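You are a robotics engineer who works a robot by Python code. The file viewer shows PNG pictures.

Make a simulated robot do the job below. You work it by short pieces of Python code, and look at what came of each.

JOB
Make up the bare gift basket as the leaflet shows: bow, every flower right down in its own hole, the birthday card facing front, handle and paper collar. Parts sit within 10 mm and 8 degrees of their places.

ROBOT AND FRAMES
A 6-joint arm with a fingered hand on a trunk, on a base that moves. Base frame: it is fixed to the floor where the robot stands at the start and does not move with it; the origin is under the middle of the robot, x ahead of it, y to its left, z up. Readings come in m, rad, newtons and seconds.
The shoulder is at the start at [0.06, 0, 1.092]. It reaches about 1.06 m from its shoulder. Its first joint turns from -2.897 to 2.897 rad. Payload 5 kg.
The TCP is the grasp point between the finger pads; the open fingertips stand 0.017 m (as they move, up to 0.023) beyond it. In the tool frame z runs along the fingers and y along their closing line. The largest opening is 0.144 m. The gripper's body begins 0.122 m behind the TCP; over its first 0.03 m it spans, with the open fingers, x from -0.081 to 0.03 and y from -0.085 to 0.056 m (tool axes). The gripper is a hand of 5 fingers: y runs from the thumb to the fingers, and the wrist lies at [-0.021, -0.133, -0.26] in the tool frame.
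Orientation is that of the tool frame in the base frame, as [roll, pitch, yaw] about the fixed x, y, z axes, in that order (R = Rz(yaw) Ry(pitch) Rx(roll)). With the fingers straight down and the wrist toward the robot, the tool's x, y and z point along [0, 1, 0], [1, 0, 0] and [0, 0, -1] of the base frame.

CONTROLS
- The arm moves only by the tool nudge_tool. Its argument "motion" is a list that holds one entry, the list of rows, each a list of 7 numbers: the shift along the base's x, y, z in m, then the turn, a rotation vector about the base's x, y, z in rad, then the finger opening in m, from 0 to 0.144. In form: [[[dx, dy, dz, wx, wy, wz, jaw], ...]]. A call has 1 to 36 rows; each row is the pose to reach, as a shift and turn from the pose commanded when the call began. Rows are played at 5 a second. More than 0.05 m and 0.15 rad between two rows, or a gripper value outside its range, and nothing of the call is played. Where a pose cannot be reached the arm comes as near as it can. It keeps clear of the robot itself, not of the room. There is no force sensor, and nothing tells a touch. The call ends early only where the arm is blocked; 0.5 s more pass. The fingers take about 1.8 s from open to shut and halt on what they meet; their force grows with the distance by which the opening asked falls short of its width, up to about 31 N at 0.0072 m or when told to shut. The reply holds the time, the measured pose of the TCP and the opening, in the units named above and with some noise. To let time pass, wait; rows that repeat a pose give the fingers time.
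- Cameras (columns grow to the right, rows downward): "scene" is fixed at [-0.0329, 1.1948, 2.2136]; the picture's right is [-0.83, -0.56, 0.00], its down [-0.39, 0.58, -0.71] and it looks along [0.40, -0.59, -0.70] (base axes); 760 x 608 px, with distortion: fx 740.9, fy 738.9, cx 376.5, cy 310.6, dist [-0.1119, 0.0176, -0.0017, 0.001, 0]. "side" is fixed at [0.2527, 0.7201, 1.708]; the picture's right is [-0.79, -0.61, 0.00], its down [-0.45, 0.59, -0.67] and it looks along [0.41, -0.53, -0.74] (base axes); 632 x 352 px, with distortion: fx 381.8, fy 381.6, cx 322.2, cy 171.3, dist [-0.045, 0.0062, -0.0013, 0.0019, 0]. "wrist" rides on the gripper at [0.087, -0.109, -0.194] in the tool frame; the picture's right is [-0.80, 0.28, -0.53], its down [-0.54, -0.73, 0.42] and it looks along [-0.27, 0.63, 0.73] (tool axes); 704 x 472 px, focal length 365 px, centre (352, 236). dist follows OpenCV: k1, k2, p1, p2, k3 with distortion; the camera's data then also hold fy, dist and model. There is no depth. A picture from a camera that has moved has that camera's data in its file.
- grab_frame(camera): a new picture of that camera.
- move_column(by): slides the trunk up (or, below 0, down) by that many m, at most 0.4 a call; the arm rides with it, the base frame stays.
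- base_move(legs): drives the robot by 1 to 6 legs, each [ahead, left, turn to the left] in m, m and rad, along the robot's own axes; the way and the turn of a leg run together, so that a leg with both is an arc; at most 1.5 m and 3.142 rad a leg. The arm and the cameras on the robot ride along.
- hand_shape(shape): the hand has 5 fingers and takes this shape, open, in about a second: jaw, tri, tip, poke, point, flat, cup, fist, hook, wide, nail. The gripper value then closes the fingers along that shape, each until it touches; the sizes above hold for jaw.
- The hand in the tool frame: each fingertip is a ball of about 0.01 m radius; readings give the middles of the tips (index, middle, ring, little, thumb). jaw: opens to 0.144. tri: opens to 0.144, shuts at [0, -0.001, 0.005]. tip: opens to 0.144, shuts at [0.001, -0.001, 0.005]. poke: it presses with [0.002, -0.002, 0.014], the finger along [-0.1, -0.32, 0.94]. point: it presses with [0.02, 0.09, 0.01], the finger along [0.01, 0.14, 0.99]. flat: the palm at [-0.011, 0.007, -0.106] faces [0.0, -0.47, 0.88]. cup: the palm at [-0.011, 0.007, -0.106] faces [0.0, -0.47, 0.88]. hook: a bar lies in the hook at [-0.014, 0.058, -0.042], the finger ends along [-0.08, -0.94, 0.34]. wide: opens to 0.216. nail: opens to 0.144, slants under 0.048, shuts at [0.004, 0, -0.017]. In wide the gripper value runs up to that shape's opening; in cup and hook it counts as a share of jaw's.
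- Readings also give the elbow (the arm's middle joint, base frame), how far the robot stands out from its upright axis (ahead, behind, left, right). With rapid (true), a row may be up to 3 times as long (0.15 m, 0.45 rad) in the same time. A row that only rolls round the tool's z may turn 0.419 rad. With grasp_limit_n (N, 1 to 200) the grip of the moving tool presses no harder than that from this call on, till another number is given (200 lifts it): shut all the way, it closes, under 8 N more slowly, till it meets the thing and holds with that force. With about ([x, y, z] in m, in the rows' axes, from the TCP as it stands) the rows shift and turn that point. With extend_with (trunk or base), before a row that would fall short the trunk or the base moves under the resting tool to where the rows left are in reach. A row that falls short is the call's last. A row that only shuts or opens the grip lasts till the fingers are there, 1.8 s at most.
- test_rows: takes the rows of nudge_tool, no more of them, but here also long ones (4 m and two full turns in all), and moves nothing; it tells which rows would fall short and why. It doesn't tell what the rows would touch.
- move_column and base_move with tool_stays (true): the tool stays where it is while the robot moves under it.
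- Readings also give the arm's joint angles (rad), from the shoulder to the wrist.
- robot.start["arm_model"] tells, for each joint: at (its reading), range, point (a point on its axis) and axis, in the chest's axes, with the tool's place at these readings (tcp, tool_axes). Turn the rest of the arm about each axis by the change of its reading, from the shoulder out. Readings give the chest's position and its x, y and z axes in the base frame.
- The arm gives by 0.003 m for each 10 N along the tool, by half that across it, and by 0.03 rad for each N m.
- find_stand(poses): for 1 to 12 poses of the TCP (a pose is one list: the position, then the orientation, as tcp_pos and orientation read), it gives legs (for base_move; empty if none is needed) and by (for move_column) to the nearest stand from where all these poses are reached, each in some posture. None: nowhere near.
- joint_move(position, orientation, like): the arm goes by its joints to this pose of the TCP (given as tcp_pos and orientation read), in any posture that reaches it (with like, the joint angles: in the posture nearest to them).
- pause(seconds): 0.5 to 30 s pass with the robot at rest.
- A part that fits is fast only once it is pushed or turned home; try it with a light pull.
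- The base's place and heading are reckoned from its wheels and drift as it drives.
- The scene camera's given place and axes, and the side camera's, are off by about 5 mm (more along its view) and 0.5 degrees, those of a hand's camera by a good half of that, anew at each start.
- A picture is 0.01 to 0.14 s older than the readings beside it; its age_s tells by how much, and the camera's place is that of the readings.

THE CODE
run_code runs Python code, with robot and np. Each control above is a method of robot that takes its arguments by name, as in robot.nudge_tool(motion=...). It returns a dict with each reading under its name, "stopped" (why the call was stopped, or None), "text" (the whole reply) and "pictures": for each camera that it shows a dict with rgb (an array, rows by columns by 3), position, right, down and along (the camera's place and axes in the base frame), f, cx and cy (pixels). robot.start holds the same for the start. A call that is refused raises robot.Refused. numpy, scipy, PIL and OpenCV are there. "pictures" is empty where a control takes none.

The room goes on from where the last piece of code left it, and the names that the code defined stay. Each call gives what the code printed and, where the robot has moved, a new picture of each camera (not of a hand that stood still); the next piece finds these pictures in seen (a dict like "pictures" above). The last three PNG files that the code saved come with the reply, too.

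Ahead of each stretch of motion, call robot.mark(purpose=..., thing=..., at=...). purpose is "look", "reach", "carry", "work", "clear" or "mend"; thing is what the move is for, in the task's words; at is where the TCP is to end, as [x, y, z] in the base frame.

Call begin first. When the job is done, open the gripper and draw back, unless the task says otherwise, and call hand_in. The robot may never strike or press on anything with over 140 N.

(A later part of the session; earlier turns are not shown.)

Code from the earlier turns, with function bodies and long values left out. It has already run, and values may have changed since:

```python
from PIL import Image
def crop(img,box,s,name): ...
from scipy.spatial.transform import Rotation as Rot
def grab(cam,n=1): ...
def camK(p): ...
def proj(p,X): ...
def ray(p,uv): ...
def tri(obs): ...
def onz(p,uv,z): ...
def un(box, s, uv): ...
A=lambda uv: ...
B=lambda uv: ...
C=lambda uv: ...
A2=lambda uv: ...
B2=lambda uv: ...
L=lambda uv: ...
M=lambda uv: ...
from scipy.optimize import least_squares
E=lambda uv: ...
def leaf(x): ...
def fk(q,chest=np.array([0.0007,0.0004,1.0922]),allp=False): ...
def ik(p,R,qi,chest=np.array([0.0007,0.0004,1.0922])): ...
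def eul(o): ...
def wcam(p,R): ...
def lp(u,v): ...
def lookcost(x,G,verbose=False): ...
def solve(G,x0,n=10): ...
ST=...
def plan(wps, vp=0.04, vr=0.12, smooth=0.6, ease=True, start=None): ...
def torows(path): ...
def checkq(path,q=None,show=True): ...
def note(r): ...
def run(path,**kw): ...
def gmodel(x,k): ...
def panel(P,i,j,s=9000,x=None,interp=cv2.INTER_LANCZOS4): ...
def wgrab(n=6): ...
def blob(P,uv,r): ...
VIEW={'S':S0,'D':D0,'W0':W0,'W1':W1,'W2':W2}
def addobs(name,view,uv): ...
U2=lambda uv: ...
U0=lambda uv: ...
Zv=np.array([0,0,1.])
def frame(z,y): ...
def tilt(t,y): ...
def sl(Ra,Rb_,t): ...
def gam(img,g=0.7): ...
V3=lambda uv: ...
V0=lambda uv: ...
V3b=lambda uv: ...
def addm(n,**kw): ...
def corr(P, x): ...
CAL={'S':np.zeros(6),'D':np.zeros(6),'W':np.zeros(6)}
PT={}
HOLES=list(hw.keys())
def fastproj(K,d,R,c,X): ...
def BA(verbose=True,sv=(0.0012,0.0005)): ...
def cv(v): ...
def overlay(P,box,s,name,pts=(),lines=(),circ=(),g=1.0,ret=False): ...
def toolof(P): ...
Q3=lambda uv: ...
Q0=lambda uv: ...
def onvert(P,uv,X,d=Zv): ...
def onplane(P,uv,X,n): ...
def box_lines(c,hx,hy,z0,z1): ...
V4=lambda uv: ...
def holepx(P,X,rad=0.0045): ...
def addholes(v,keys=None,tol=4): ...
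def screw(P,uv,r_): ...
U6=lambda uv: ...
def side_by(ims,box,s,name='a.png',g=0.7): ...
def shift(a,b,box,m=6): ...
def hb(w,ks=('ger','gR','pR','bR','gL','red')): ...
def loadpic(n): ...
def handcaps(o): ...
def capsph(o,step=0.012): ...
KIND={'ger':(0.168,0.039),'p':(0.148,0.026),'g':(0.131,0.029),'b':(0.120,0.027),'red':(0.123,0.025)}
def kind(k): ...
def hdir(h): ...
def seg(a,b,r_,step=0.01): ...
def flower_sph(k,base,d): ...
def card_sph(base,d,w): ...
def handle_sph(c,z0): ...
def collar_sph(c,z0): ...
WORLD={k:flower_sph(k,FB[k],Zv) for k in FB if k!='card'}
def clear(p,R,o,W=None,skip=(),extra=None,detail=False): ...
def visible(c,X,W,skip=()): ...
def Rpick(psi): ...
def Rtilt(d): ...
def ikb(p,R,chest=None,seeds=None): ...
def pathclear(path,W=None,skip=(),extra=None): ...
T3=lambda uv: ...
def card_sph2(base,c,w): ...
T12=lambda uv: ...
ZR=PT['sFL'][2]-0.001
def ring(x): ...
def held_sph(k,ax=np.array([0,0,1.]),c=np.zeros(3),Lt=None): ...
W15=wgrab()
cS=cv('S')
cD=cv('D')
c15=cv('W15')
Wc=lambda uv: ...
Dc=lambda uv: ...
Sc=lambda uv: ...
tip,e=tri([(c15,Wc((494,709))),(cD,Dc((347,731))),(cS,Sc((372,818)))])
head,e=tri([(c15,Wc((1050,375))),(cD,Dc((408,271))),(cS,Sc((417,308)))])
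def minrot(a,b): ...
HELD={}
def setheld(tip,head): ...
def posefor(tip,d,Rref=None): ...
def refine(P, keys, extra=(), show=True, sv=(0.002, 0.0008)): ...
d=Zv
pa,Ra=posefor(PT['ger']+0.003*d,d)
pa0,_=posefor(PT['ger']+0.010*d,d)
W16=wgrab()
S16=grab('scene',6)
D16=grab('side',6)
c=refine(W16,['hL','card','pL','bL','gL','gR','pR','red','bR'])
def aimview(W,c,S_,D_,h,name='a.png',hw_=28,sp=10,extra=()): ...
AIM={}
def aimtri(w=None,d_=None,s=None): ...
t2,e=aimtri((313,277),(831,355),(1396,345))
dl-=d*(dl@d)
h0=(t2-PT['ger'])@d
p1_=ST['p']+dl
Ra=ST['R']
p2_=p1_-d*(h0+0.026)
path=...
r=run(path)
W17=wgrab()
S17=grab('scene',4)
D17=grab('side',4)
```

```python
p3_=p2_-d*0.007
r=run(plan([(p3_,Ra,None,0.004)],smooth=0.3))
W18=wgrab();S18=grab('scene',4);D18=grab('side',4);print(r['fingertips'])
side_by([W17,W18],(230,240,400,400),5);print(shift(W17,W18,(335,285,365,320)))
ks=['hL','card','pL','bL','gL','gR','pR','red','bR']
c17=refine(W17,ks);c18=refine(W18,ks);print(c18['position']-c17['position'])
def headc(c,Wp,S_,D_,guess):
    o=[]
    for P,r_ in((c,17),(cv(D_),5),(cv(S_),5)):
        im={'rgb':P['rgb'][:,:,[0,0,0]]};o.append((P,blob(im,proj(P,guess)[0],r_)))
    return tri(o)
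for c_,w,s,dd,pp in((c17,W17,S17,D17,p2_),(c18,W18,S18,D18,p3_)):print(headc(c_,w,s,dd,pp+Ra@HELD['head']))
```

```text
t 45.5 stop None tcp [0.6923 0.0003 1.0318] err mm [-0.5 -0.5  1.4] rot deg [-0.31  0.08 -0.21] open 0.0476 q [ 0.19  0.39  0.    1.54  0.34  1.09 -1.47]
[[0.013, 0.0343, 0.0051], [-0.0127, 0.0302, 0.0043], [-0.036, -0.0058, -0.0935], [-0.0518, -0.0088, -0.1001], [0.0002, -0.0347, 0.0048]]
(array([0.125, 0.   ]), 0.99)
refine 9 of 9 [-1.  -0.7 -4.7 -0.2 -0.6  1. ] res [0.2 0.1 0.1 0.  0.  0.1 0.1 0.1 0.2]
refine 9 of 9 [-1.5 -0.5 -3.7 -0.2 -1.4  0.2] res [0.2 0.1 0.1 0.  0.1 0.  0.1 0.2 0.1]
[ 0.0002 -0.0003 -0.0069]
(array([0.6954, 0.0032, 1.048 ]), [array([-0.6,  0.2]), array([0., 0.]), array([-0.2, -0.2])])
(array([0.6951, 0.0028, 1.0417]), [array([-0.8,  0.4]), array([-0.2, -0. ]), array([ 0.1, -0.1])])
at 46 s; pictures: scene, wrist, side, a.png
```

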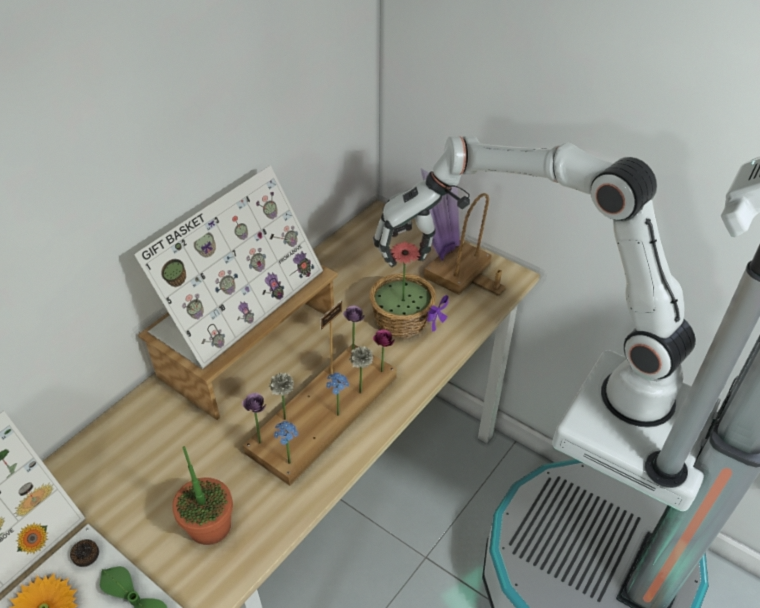

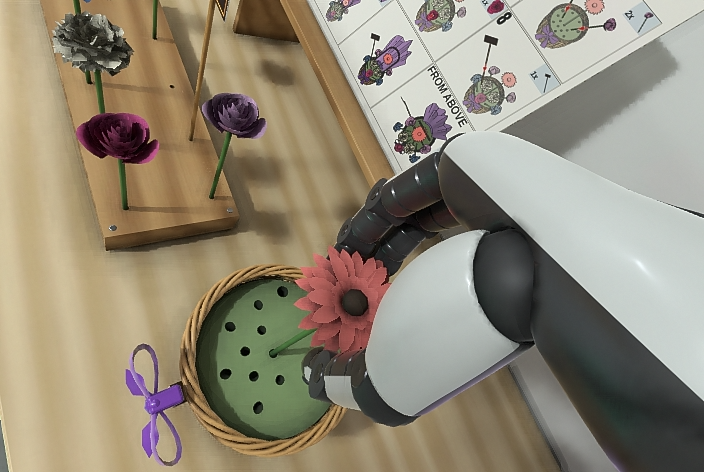

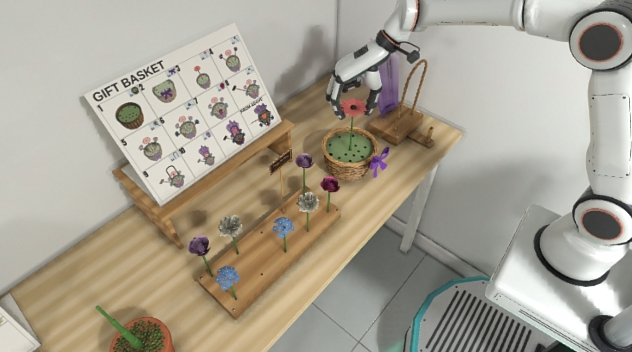

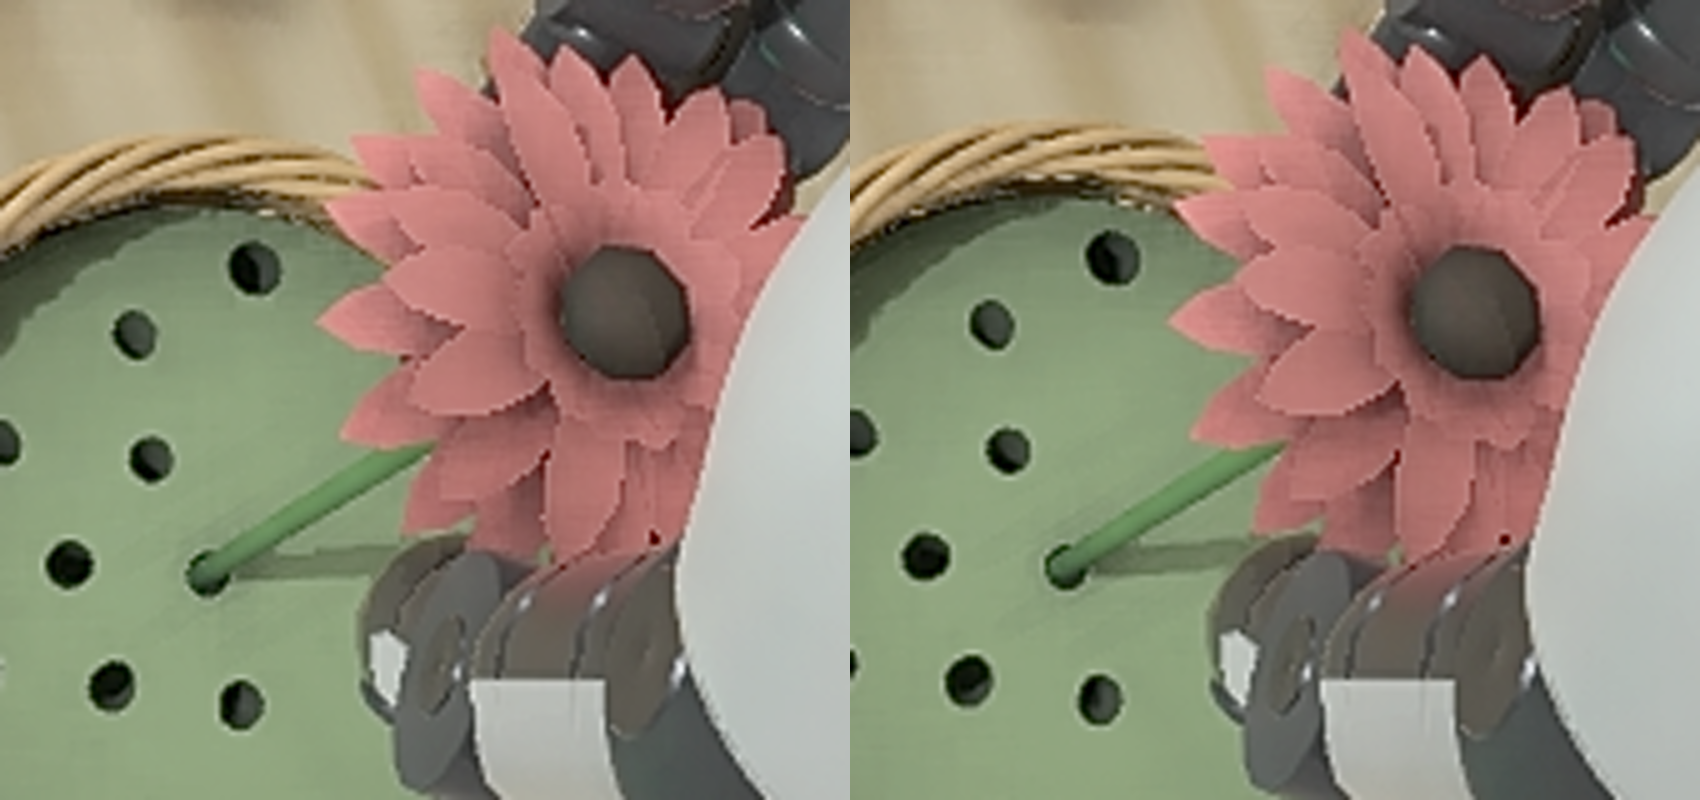

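```python
p4_=p3_-d*0.007
r=run(plan([(p4_,Ra,None,0.004)],smooth=0.3))
W19=wgrab();S19=grab('scene',4);D19=grab('side',4);print(r['fingertips'])
side_by([W18,W19],(230,240,400,400),5);print(shift(W18,W19,(335,285,365,320)))
c19=refine(W19,ks);print(c19['position']-c18['position'])
print(headc(c19,W19,S19,D19,p4_+Ra@HELD['head']+[0,0,0.002]))
```

```text
t 46.6 stop None tcp [0.692  0.0004 1.0238] err mm [-0.8 -0.4  0.4] rot deg [-0.31  0.08 -0.21] open 0.0454 q [ 0.19  0.4   0.    1.55  0.35  1.07 -1.48]
[[0.0126, 0.0324, 0.0044], [-0.013, 0.0282, 0.0034], [-0.036, -0.0058, -0.0935], [-0.0518, -0.0088, -0.1001], [0.0007, -0.0309, 0.0028]]
(array([ 6.   , -3.625]), 0.83)
refine 9 of 9 [-1.2 -1.1 -5.8 -0.1 -0.9  1.9] res [0.1 0.2 0.1 0.  0.  0.  0.1 0.1 0.2]
[-0.0006  0.0003 -0.007 ]
(array([0.6979, 0.0022, 1.0392]), [array([-1.1,  0.5]), array([ 0., -0.]), array([-0.2, -0.2])])
at 47 s; pictures: scene, wrist, side, a.png
```

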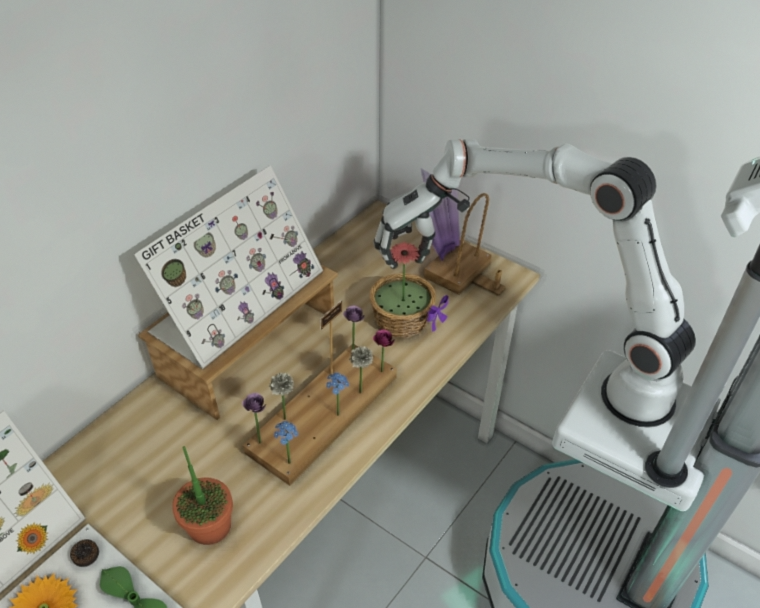

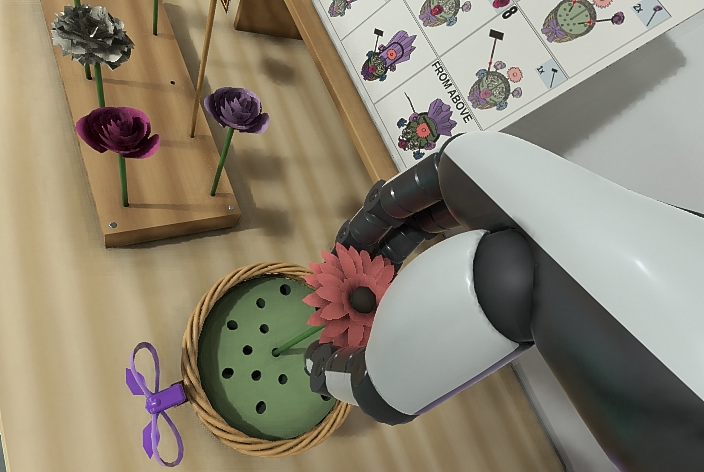

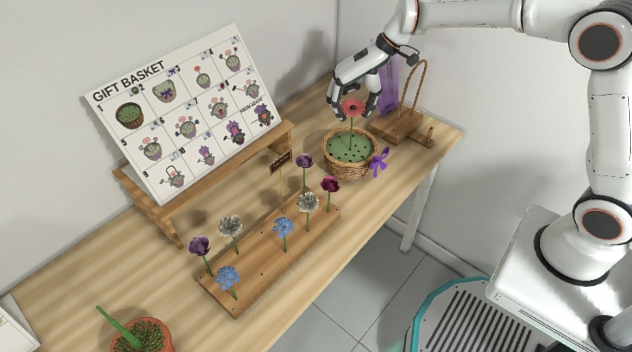

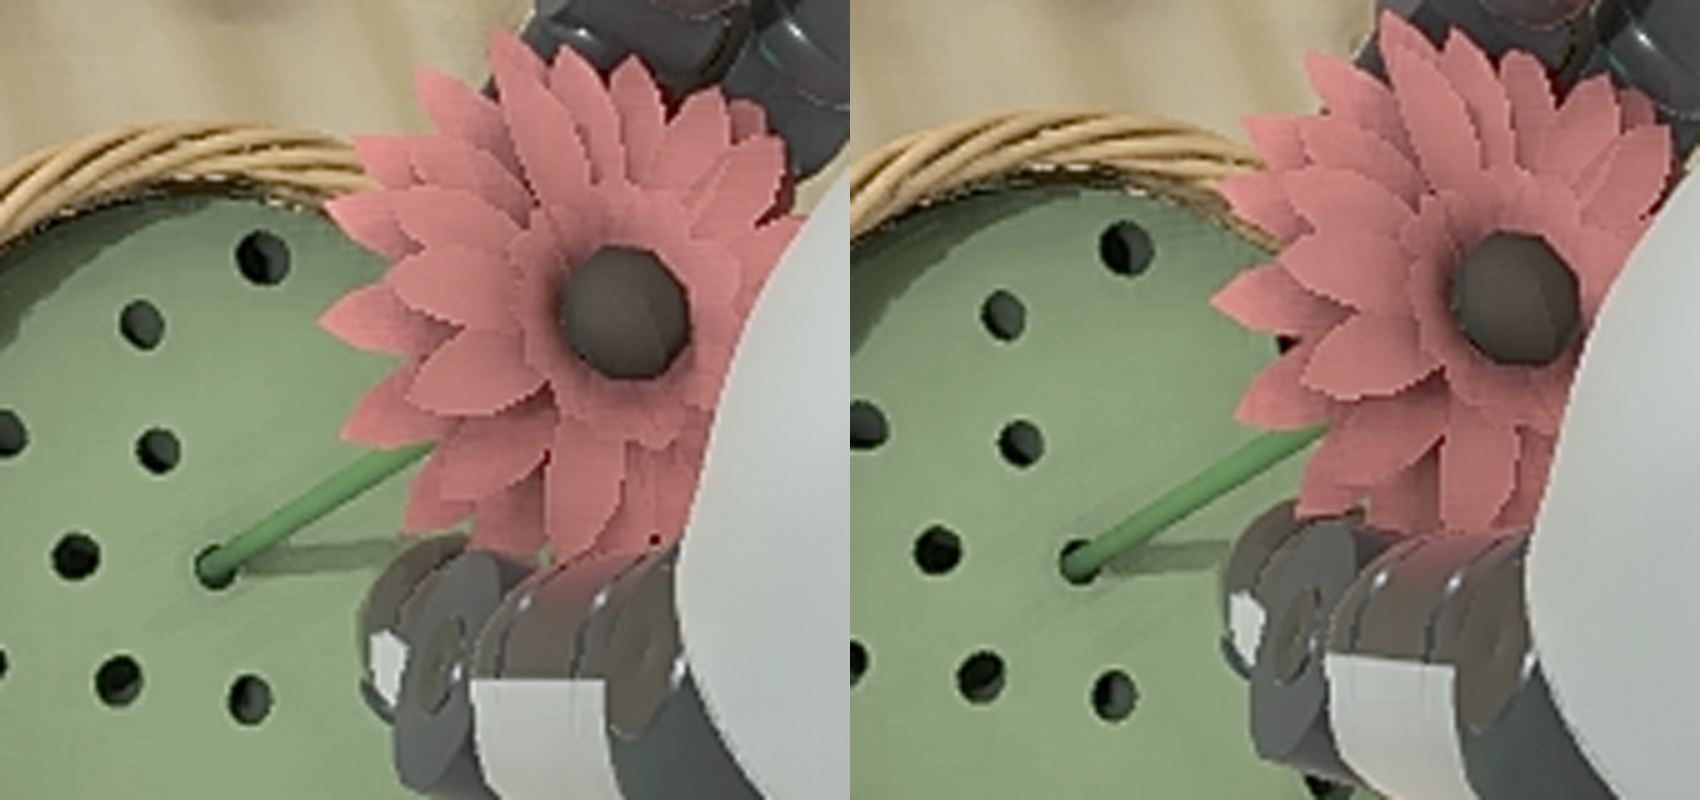

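```python
def seg_purple(im):
    im=im.astype(float);return ((im[:,:,2]-im[:,:,1])>4)&((im[:,:,0]-im[:,:,1])>2)
def hull(views,c0,segf,half=0.04,step=0.0015):
    g=np.arange(-half,half,step);X=np.stack(np.meshgrid(g,g,g,indexing='ij'),-1).reshape(-1,3)+c0;keep=np.ones(len(X),bool)
    from scipy.ndimage import binary_fill_holes,binary_closing
    for P in views:
        m=binary_fill_holes(binary_closing(segf(P['rgb']),iterations=2));K,dd,R,c=camK(P);uv=np.round(fastproj(K,dd,R,c,X)).astype(int)
        ins=(uv[:,0]>=2)&(uv[:,0]<m.shape[1]-2)&(uv[:,1]>=2)&(uv[:,1]<m.shape[0]-2);ok=np.ones(len(X),bool);ok[ins]=m[uv[ins,1],uv[ins,0]];keep&=ok
    return X[keep]
def profile(X,step=0.003):
    print('centroid',X.mean(0))
    for z in np.arange(X[:,2].min(),X[:,2].max(),step):
        s=X[(X[:,2]>=z)&(X[:,2]<z+step)];print('  z %.3f'%(z+step/2),np.round(s[:,:2].mean(0),4),'r %.4f'%np.sqrt(len(s)/ (step/0.0015)*0.0015**2/np.pi))
c15=cv('W15');c11=cv('W11');c12=cv('W12');cS=cv('S');cD=cv('D')
profile(hull([c11,c15,c19,cS,cD],np.array([0.7129,0.1985,0.9795]),seg_purple),0.0045)
profile(hull([c11,c15,c19,cS,cD],np.array([0.6239,0.2035,0.9534]),seg_purple),0.0045)
crop(gam(W19['rgb']),(40,0,290,220),6,'a.png')
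```

```text
centroid [0.7149 0.1982 0.9794]
  z 0.954 [0.7312 0.1962] r 0.0040
  z 0.958 [0.7291 0.1963] r 0.0087
  z 0.963 [0.7256 0.1966] r 0.0126
  z 0.967 [0.7218 0.1968] r 0.0157
  z 0.972 [0.7185 0.197 ] r 0.0184
  z 0.976 [0.7161 0.1973] r 0.0205
  z 0.981 [0.7137 0.1985] r 0.0216
  z 0.985 [0.7117 0.1999] r 0.0205
  z 0.990 [0.7105 0.1995] r 0.0178
  z 0.994 [0.7091 0.199 ] r 0.0149
  z 0.999 [0.7068 0.1985] r 0.0116
  z 1.003 [0.7039 0.198 ] r 0.0076
  z 1.008 [0.701  0.1973] r 0.0025
centroid [0.6259 0.2028 0.9535]
  z 0.925 [0.6373 0.2001] r 0.0030
  z 0.929 [0.6361 0.2005] r 0.0074
  z 0.934 [0.6347 0.201 ] r 0.0110
  z 0.938 [0.6319 0.2012] r 0.0142
  z 0.943 [0.6291 0.2014] r 0.0168
  z 0.947 [0.6272 0.2018] r 0.0193
  z 0.952 [0.626  0.2023] r 0.0211
  z 0.956 [0.6244 0.2037] r 0.0218
  z 0.961 [0.6236 0.2044] r 0.0200
  z 0.965 [0.6231 0.2037] r 0.0176
  z 0.970 [0.6222 0.2034] r 0.0148
  z 0.974 [0.621  0.2032] r 0.0116
  z 0.979 [0.6196 0.2029] r 0.0076
  z 0.983 [0.6185 0.2027] r 0.0026
at 47 s; pictures: a.png
```

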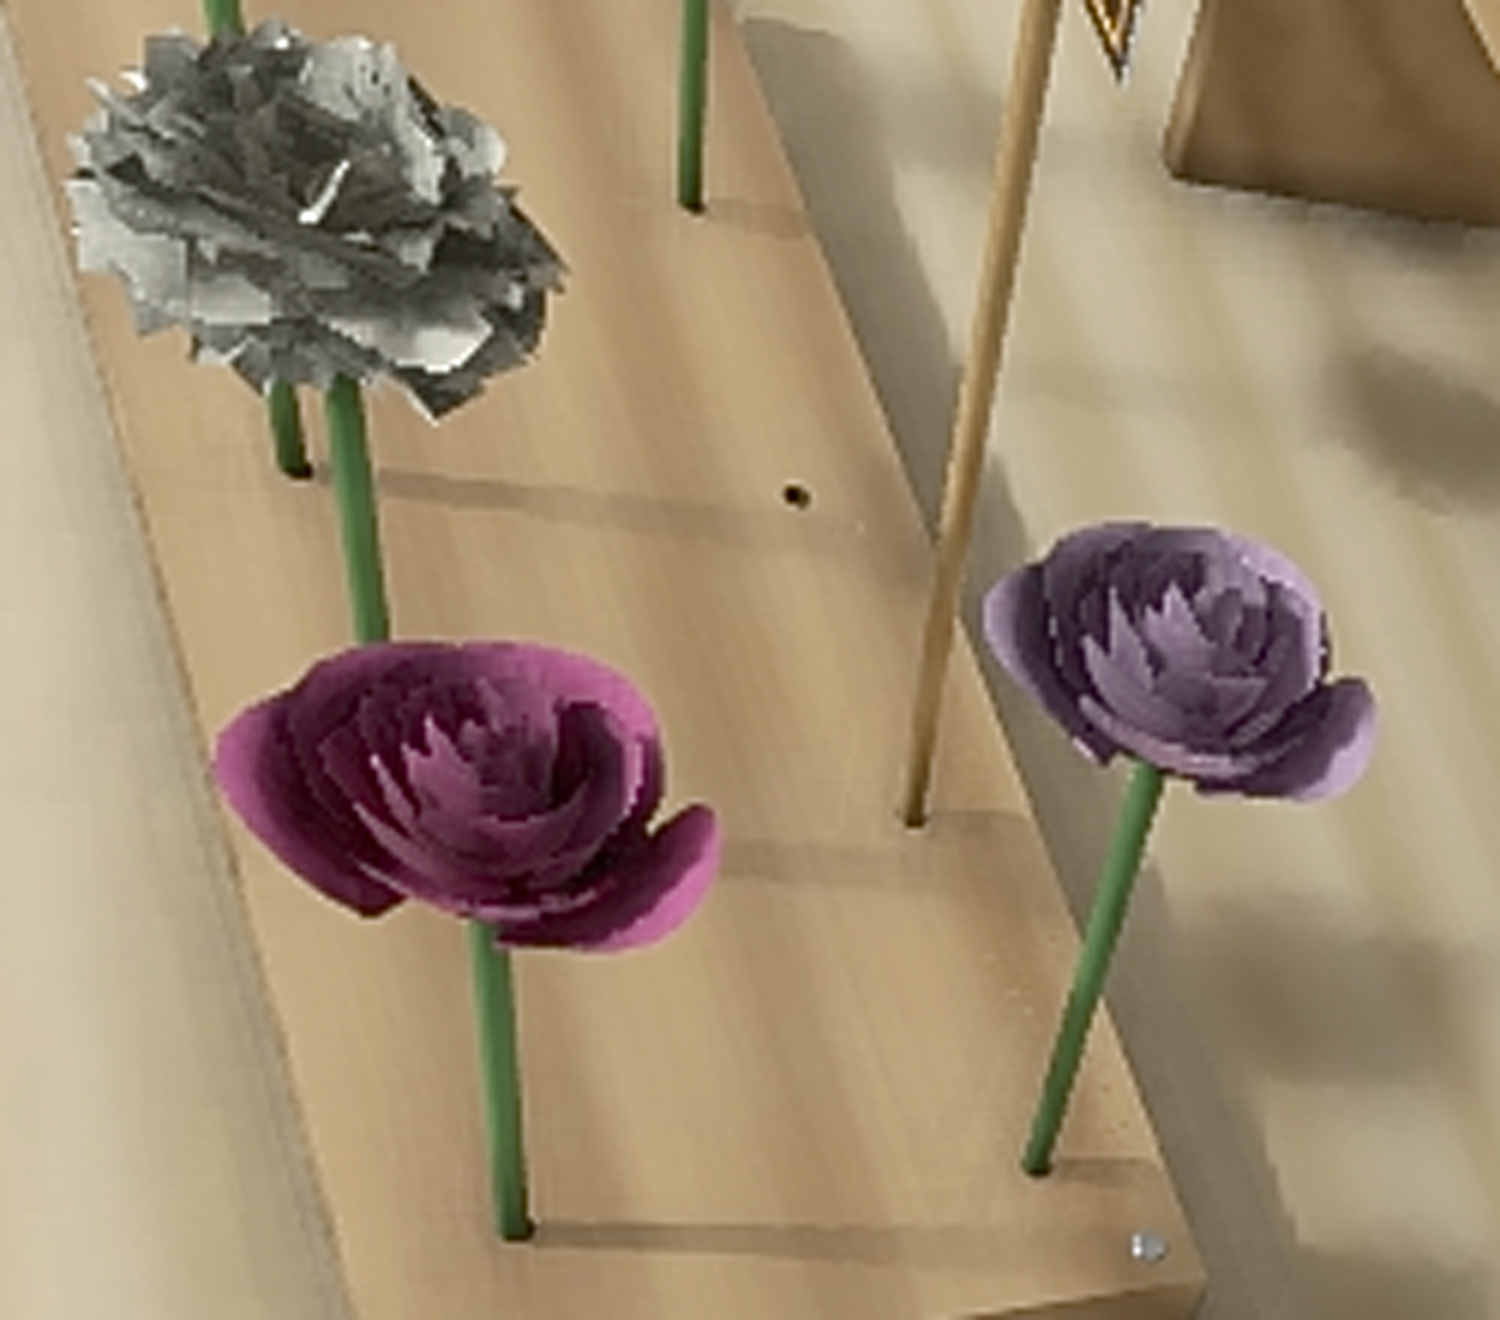

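```python
FOC=PT['ger']-[0,0,0.057];ZTIP=0.8037
HEAD={'p2':np.array([0.7133,0.1987,0.981]),'red':np.array([0.6244,0.2035,0.955]),'g2':np.array([0.6259,0.2905,0.966]),'p1':np.array([0.7318,0.5385,0.981]),'g1':np.array([0.7250,0.4547,0.966]),'b1':np.array([0.6409,0.5460,0.955]),'b2':np.array([0.6313,0.3764,0.955])}
BASE={'p2':[0.717,0.1998],'red':[0.627,0.2055],'g2':[0.6319,0.2895],'p1':[0.7362,0.5398],'g1':[0.731,0.4542],'b1':[0.646,0.5443],'b2':[0.6367,0.3748]}
KIND.update({'ger':(0.161,0.040),'p':(0.143,0.023),'g':(0.128,0.028),'b':(0.117,0.026),'red':(0.117,0.023)})
for k in HEAD:
    b=np.array([*BASE[k],ZR]);WORLD[k]=seg(b,HEAD[k],0.003)+[[*HEAD[k],kind(k)[1]]]
WORLD['in_ger']=flower_sph('ger',PT['ger'],Zv)
def racktip(k):
    b=np.array([*BASE[k],ZR-0.005]);a=(HEAD[k]-b);a/=a[2];return b+a*(ZTIP-b[2])
robot.mark(purpose='clear',thing='gerbera',at=list(ST['p']+[0,0,0.06]))
pr=ST['p']+[0,0,0.002];r=run([(pr,ST['R'],0.098)])
k='p2';Rp=Rpick(-10);pg=HEAD[k]+[0,0,0.005]
path=plan([(pr+[0,0,0.05],None,0.098,0.025),([0.70,0.10,1.085],Rpick(8),0.075),(pg+[0,0,0.06],Rp,0.066),(pg,Rp,0.064,0.02)],smooth=0.5)
checkq(path);out=pathclear(path[3:],skip=(k,));print([a[0] for a in out])
robot.mark(purpose='reach',thing='purple rose',at=list(pg))
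r=run(path+[(pg,Rp,0.012)],grasp_limit_n=8)
W20=wgrab();print(r['fingertips'])
p,R=toolof(W20);ft=np.array(r['fingertips'])
overlay(cv(W20),(240,230,420,420),5,'a.png',pts=[HEAD[k],[*BASE[k],ZR]],circ=[(p+R@ft[i],0.0095) for i in (0,1,4)],g=0.8)
```

```text
t 47.3 stop None tcp [0.6932 0.0009 1.0242] err mm [ 0.4  0.1 -1.2] rot deg [-0.31  0.08 -0.21] open 0.047 q [ 0.19  0.4   0.    1.55  0.35  1.08 -1.48]
n 14 maxerr 0.0000 maxstep 0.34 min|q5| 0.69 end [-0.37  0.4   0.    1.66 -0.77  0.69  0.78]
min clearance (0.018, 'thumb', 'red') row 10 of 11
[0.022, 0.026, 0.037, 0.053, 0.075, 0.082, 0.056, 0.04, 0.034, 0.023, 0.018]
t 52.5 stop None tcp [0.7127 0.1996 0.9851] err mm [-0.6  0.9 -0.9] rot deg [-0.03  0.16  0.21] open 0.0428 q [-0.37  0.4   0.    1.66 -0.76  0.69  0.77]
[[0.0115, 0.0314, 0.0059], [-0.0119, 0.0306, 0.0056], [-0.0354, -0.0079, -0.092], [-0.0514, -0.0077, -0.099], [-0.0006, -0.0351, 0.0042]]
at 53 s; pictures: scene, wrist, side, a.png
```

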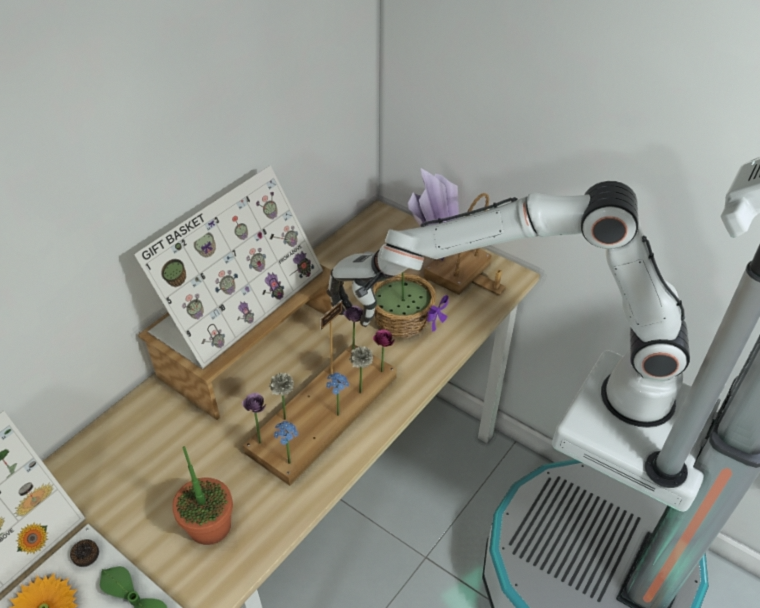

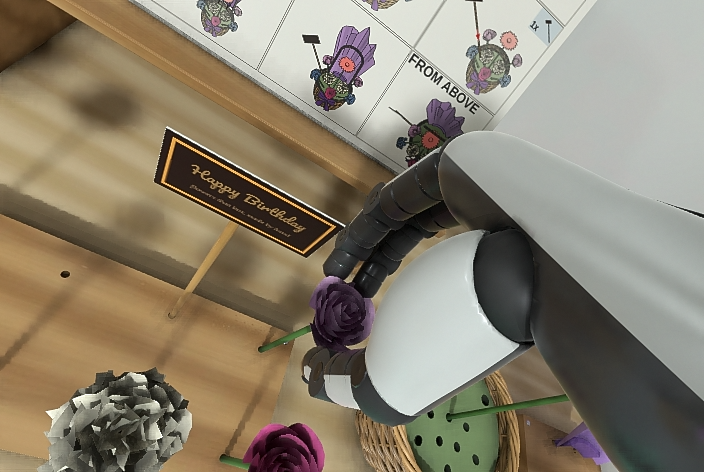

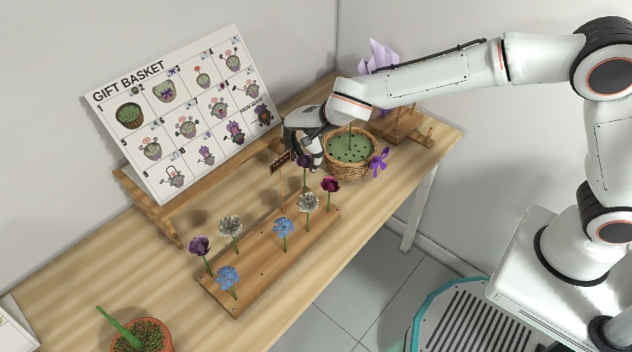

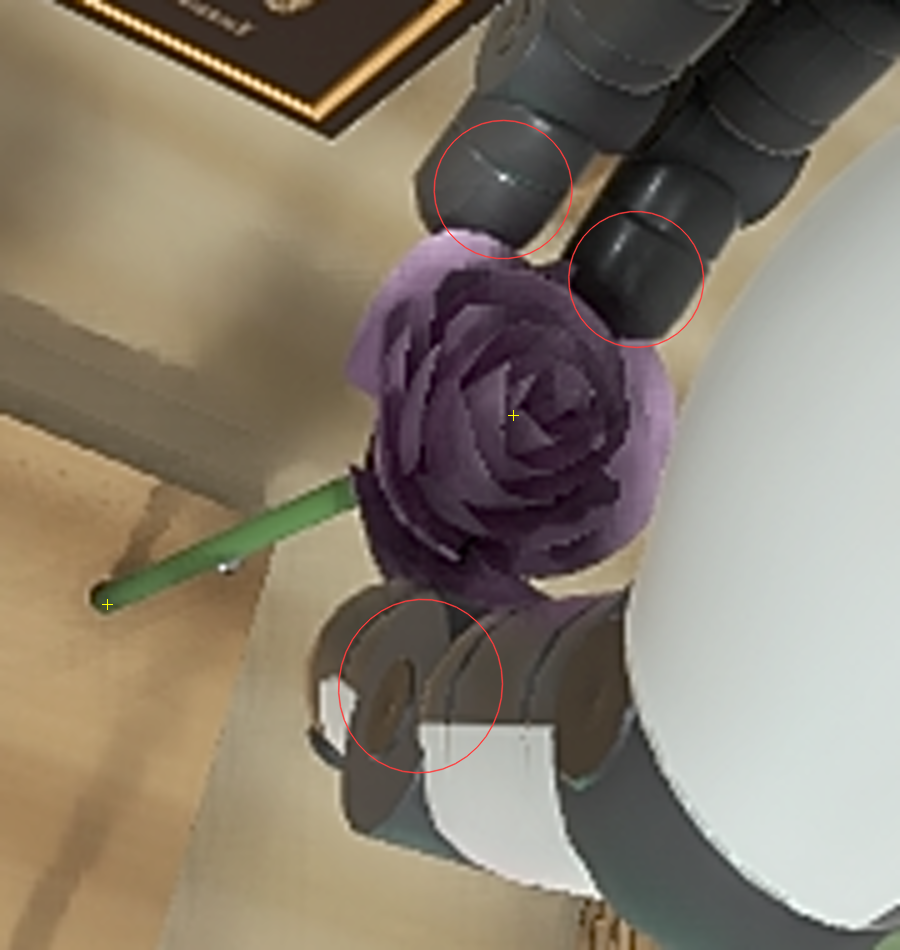

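```python
def grabbed(k):
    WORLD.pop(k,None);setheld(racktip(k),HEAD[k])
    return np.array(seg(HELD['head'],HELD['tip'],0.003)+[[*HELD['head'],kind(k)[1]]])
ex=grabbed('p2');h='pR';d=hdir(h);print(d,np.degrees(np.arccos(d[2])))
ph,Rh=posefor(PT[h]+0.012*d,d);print(ph)
def viatip(t,f): # pose with tip at t, part way turned
    R=sl(ST['R'],Rh,f);return (np.array(t)-R@HELD['tip'],R,None)
path=plan([(ST['p']+[-0.001,0,0.04],None,None,0.016),viatip([0.69,0.17,0.915],0.05),viatip([0.64,0.06,0.945],0.3),viatip([0.645,-0.03,0.94],0.8),(ph+0.035*d,Rh,None),(ph,Rh,None,0.018)],smooth=0.5)
checkq(path);out=pathclear(path,extra=ex);print([(a[0],a[2]) for a in out])
```

```text
in hand: tip [0.002  0.004  0.1823] head [0.    0.    0.005] len 0.1774
[-0.067  -0.397   0.9154] 23.74405791331567
[ 0.6803 -0.1008  1.0539]
n 16 maxerr 0.0000 maxstep 0.23 min|q5| 0.69 end [ 0.4   0.25  0.    1.75  0.54  0.82 -0.8 ]
min clearance (0.018, 'held', 'in_ger') row 9 of 16
[(0.027, 'card'), (0.027, 'card'), (0.03, 'card'), (0.04, 'card'), (0.049, 'red'), (0.054, 'red'), (0.042, 'rim'), (0.037, 'rim'), (0.028, 'in_ger'), (0.018, 'in_ger'), (0.023, 'in_ger'), (0.036, 'in_ger'), (0.037, 'rim'), (0.033, 'rim'), (0.027, 'in_ger'), (0.024, 'in_ger')]
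at 53 s; pictures: none, as the robot has not moved
```

```python
robot.mark(purpose='carry',thing='purple rose',at=list(posefor(PT[h]-0.035*d,d)[0]))
r=run(path);print(r['fingertips'])
def look3(n=5):
    global Wn,Sn,Dn;Wn=wgrab(n);Sn=grab('scene',n);Dn=grab('side',n)
def freeholes(c,cands=None):
    out=[];S_,nm=capsph(0.045);X=ST['p']+S_[:,:3]@ST['R'].T
    Wd=dict(WORLD);Wd['hand']=[[*x,s[3]] for x,s,n in zip(X,S_,nm) if n not in('cam','wrist')]
    if HELD:Wd['held']=seg(ST['p']+ST['R']@HELD['tip'],ST['p']+ST['R']@HELD['head'],0.004,0.004)+[[*(ST['p']+ST['R']@HELD['head']),0.026]]
    for k in cands or HOLES:
        u=proj(c,PT[k])[0]
        if 'in_'+k not in WORLD and 15<u[0]<689 and 15<u[1]<457 and visible(c['position'],PT[k],Wd)[0]>0.005:out.append(k)
    return out
def aim(h,**kw):
    global cn
    ks=freeholes(cv(Wn),HOLES+['rsFR','rsBR','sFL']);print(ks);cn=refine(Wn,ks);aimview(Wn,cn,Sn,Dn,h,**kw)
look3();aim(h)
def gerpos():
    o=[]
    for P in(cv(Dn),cv(Sn)):
        u=blob({'rgb':P['rgb'][:,:,[0,0,0]]},proj(P,[0.6979,0.0022,1.0392])[0],5);print('ger px offset',np.round(u-proj(P,[0.6979,0.0022,1.0392])[0],1))
gerpos()
```

```text
t 56.8 stop None tcp [ 0.682  -0.0997  1.0542] err mm [1.7 1.1 0.3] rot deg [-0.16  0.14 -0.35] open 0.0428 q [ 0.39  0.25  0.    1.75  0.53  0.81 -0.78]
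[[0.0115, 0.0314, 0.0059], [-0.0119, 0.0306, 0.0056], [-0.036, -0.0068, -0.094], [-0.0523, -0.007, -0.1003], [-0.0006, -0.0351, 0.0042]]
['cR', 'pL', 'bL', 'gL', 'gR', 'bR', 'red', 'rsBR']
refine 8 of 8 [ 0.4 -0.6 -2.  -1.6 -0.3  0.9] res [0.3 0.1 0.2 0.1 0.1 0.2 0.2 0.3]
ger px offset [-1.6 -2.1]
ger px offset [-1.9 -2.5]
at 57 s; pictures: scene, wrist, side, a.png
```

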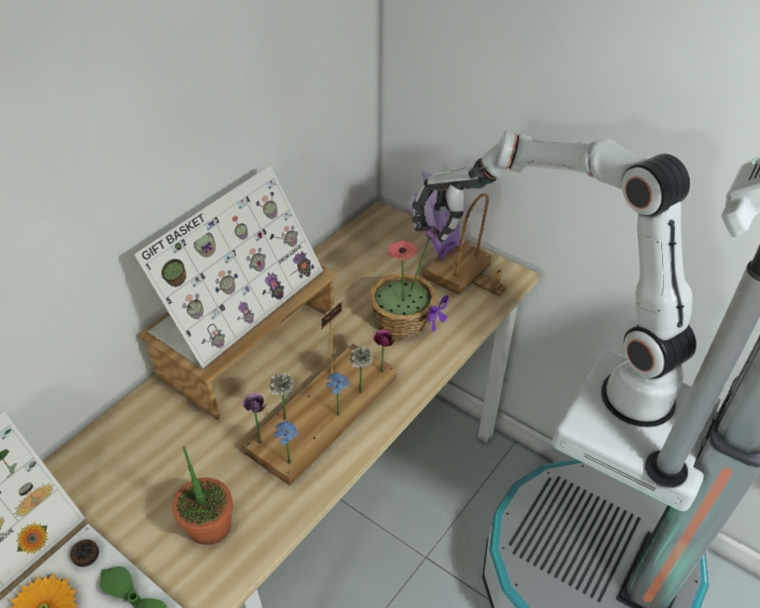

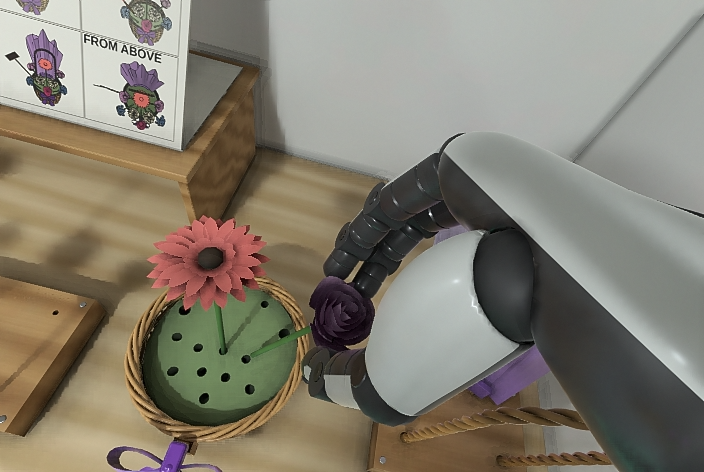

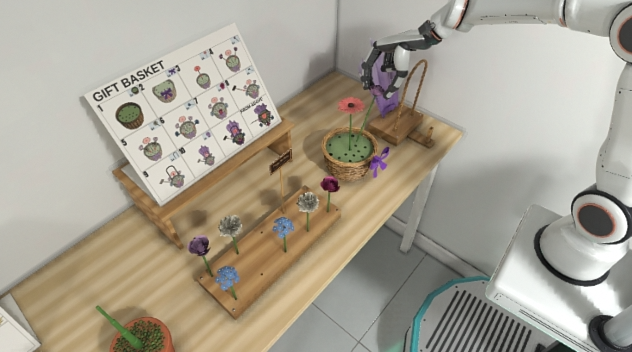

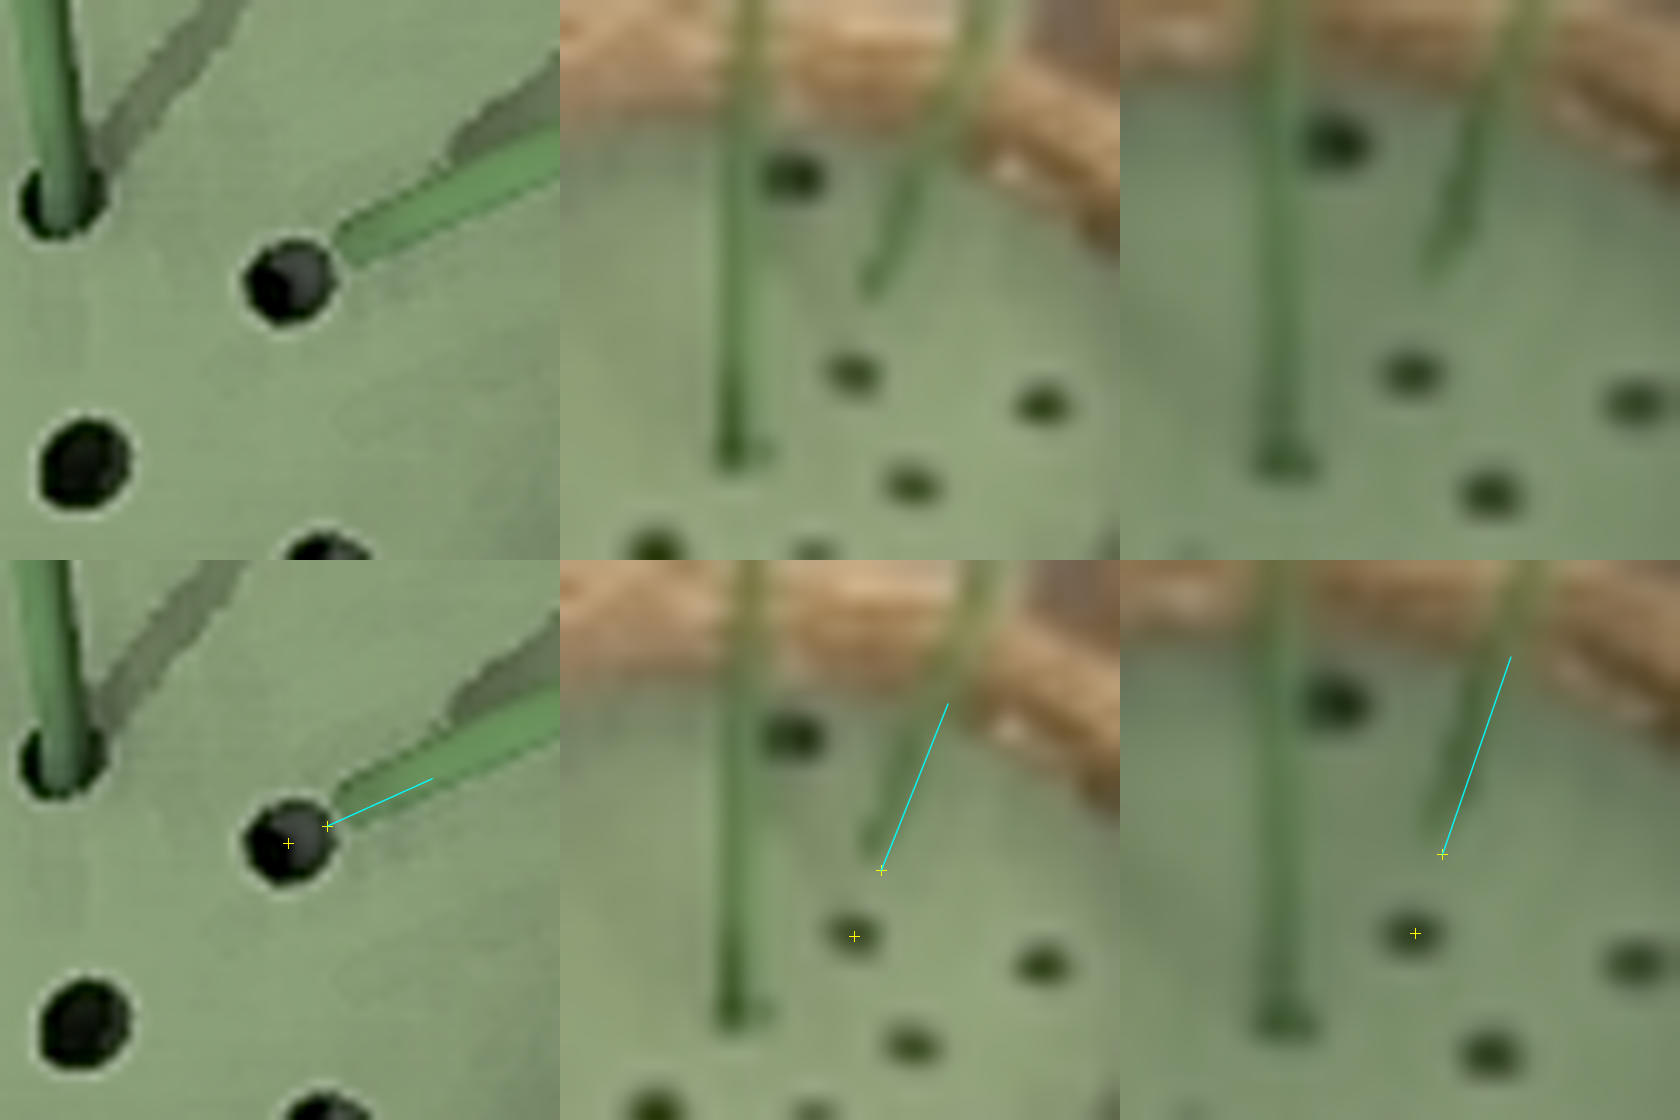

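```python
o=[(cn,blob({'rgb':Wn['rgb'][:,:,[0,0,0]]},(209,258),15))]+[(P,blob({'rgb':P['rgb'][:,:,[0,0,0]]},proj(P,[0.704,0.002,1.04])[0],5)) for P in(cv(Dn),cv(Sn))]
g,e=tri(o);print('gerbera head',g,e,np.linalg.norm(g-PT['ger']))
t2,e=aimtri((353,246),(872,287),(1434,268));print(t2,e,t2-(ST['p']+ST['R']@HELD['tip']))
```

```text
gerbera head [ 0.7075 -0.0036  1.0387] [array([-0.1,  0.8]), array([-0.1, -0.1]), array([-0.1, -0.1])] 0.1631886307874014
[ 0.6949 -0.0304  0.8887] [array([ 0. , -0.7]), array([0.2, 0.1]), array([0., 0.])] [ 0.0025 -0.002   0.0017]
at 57 s; pictures: none, as the robot has not moved
```

```python
WORLD['in_ger']=flower_sph('ger',PT['ger'],(g-PT['ger'])/np.linalg.norm(g-PT['ger']))
def retip(t): 
    hd=ST['p']+ST['R']@HELD['head'];setheld(t,hd)
retip(t2);Wprev=Wn
pa,Ra=posefor(PT[h]+0.003*d,d)
r=run(plan([(pa+0.005*d,Ra,None,0.006),(pa,Ra,None,0.005)],smooth=0.35))
look3();aim(h);print(shift(Wprev,Wn,(325,295,360,335)))
```

```text
in hand: tip [0.0012 0.0067 0.18  ] head [0.    0.    0.005] len 0.1752
t 58.4 stop None tcp [ 0.6816 -0.0967  1.0428] err mm [ 0.5 -0.4 -0.8] rot deg [-0.27 -0.11 -0.24] open 0.0428 q [ 0.39  0.26  0.    1.76  0.55  0.8  -0.79]
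['cR', 'card', 'pL', 'bL', 'gL', 'gR', 'bR', 'red', 'rsBR', 'sFL']
refine 10 of 10 [-0.8 -0.   0.5 -0.8 -0.4  1. ] res [0.5 0.1 0.1 0.1 0.1 0.1 0.2 0.2 0.3 0.3]
(array([0., 0.]), 0.98)
at 58 s; pictures: scene, wrist, side, a.png
```

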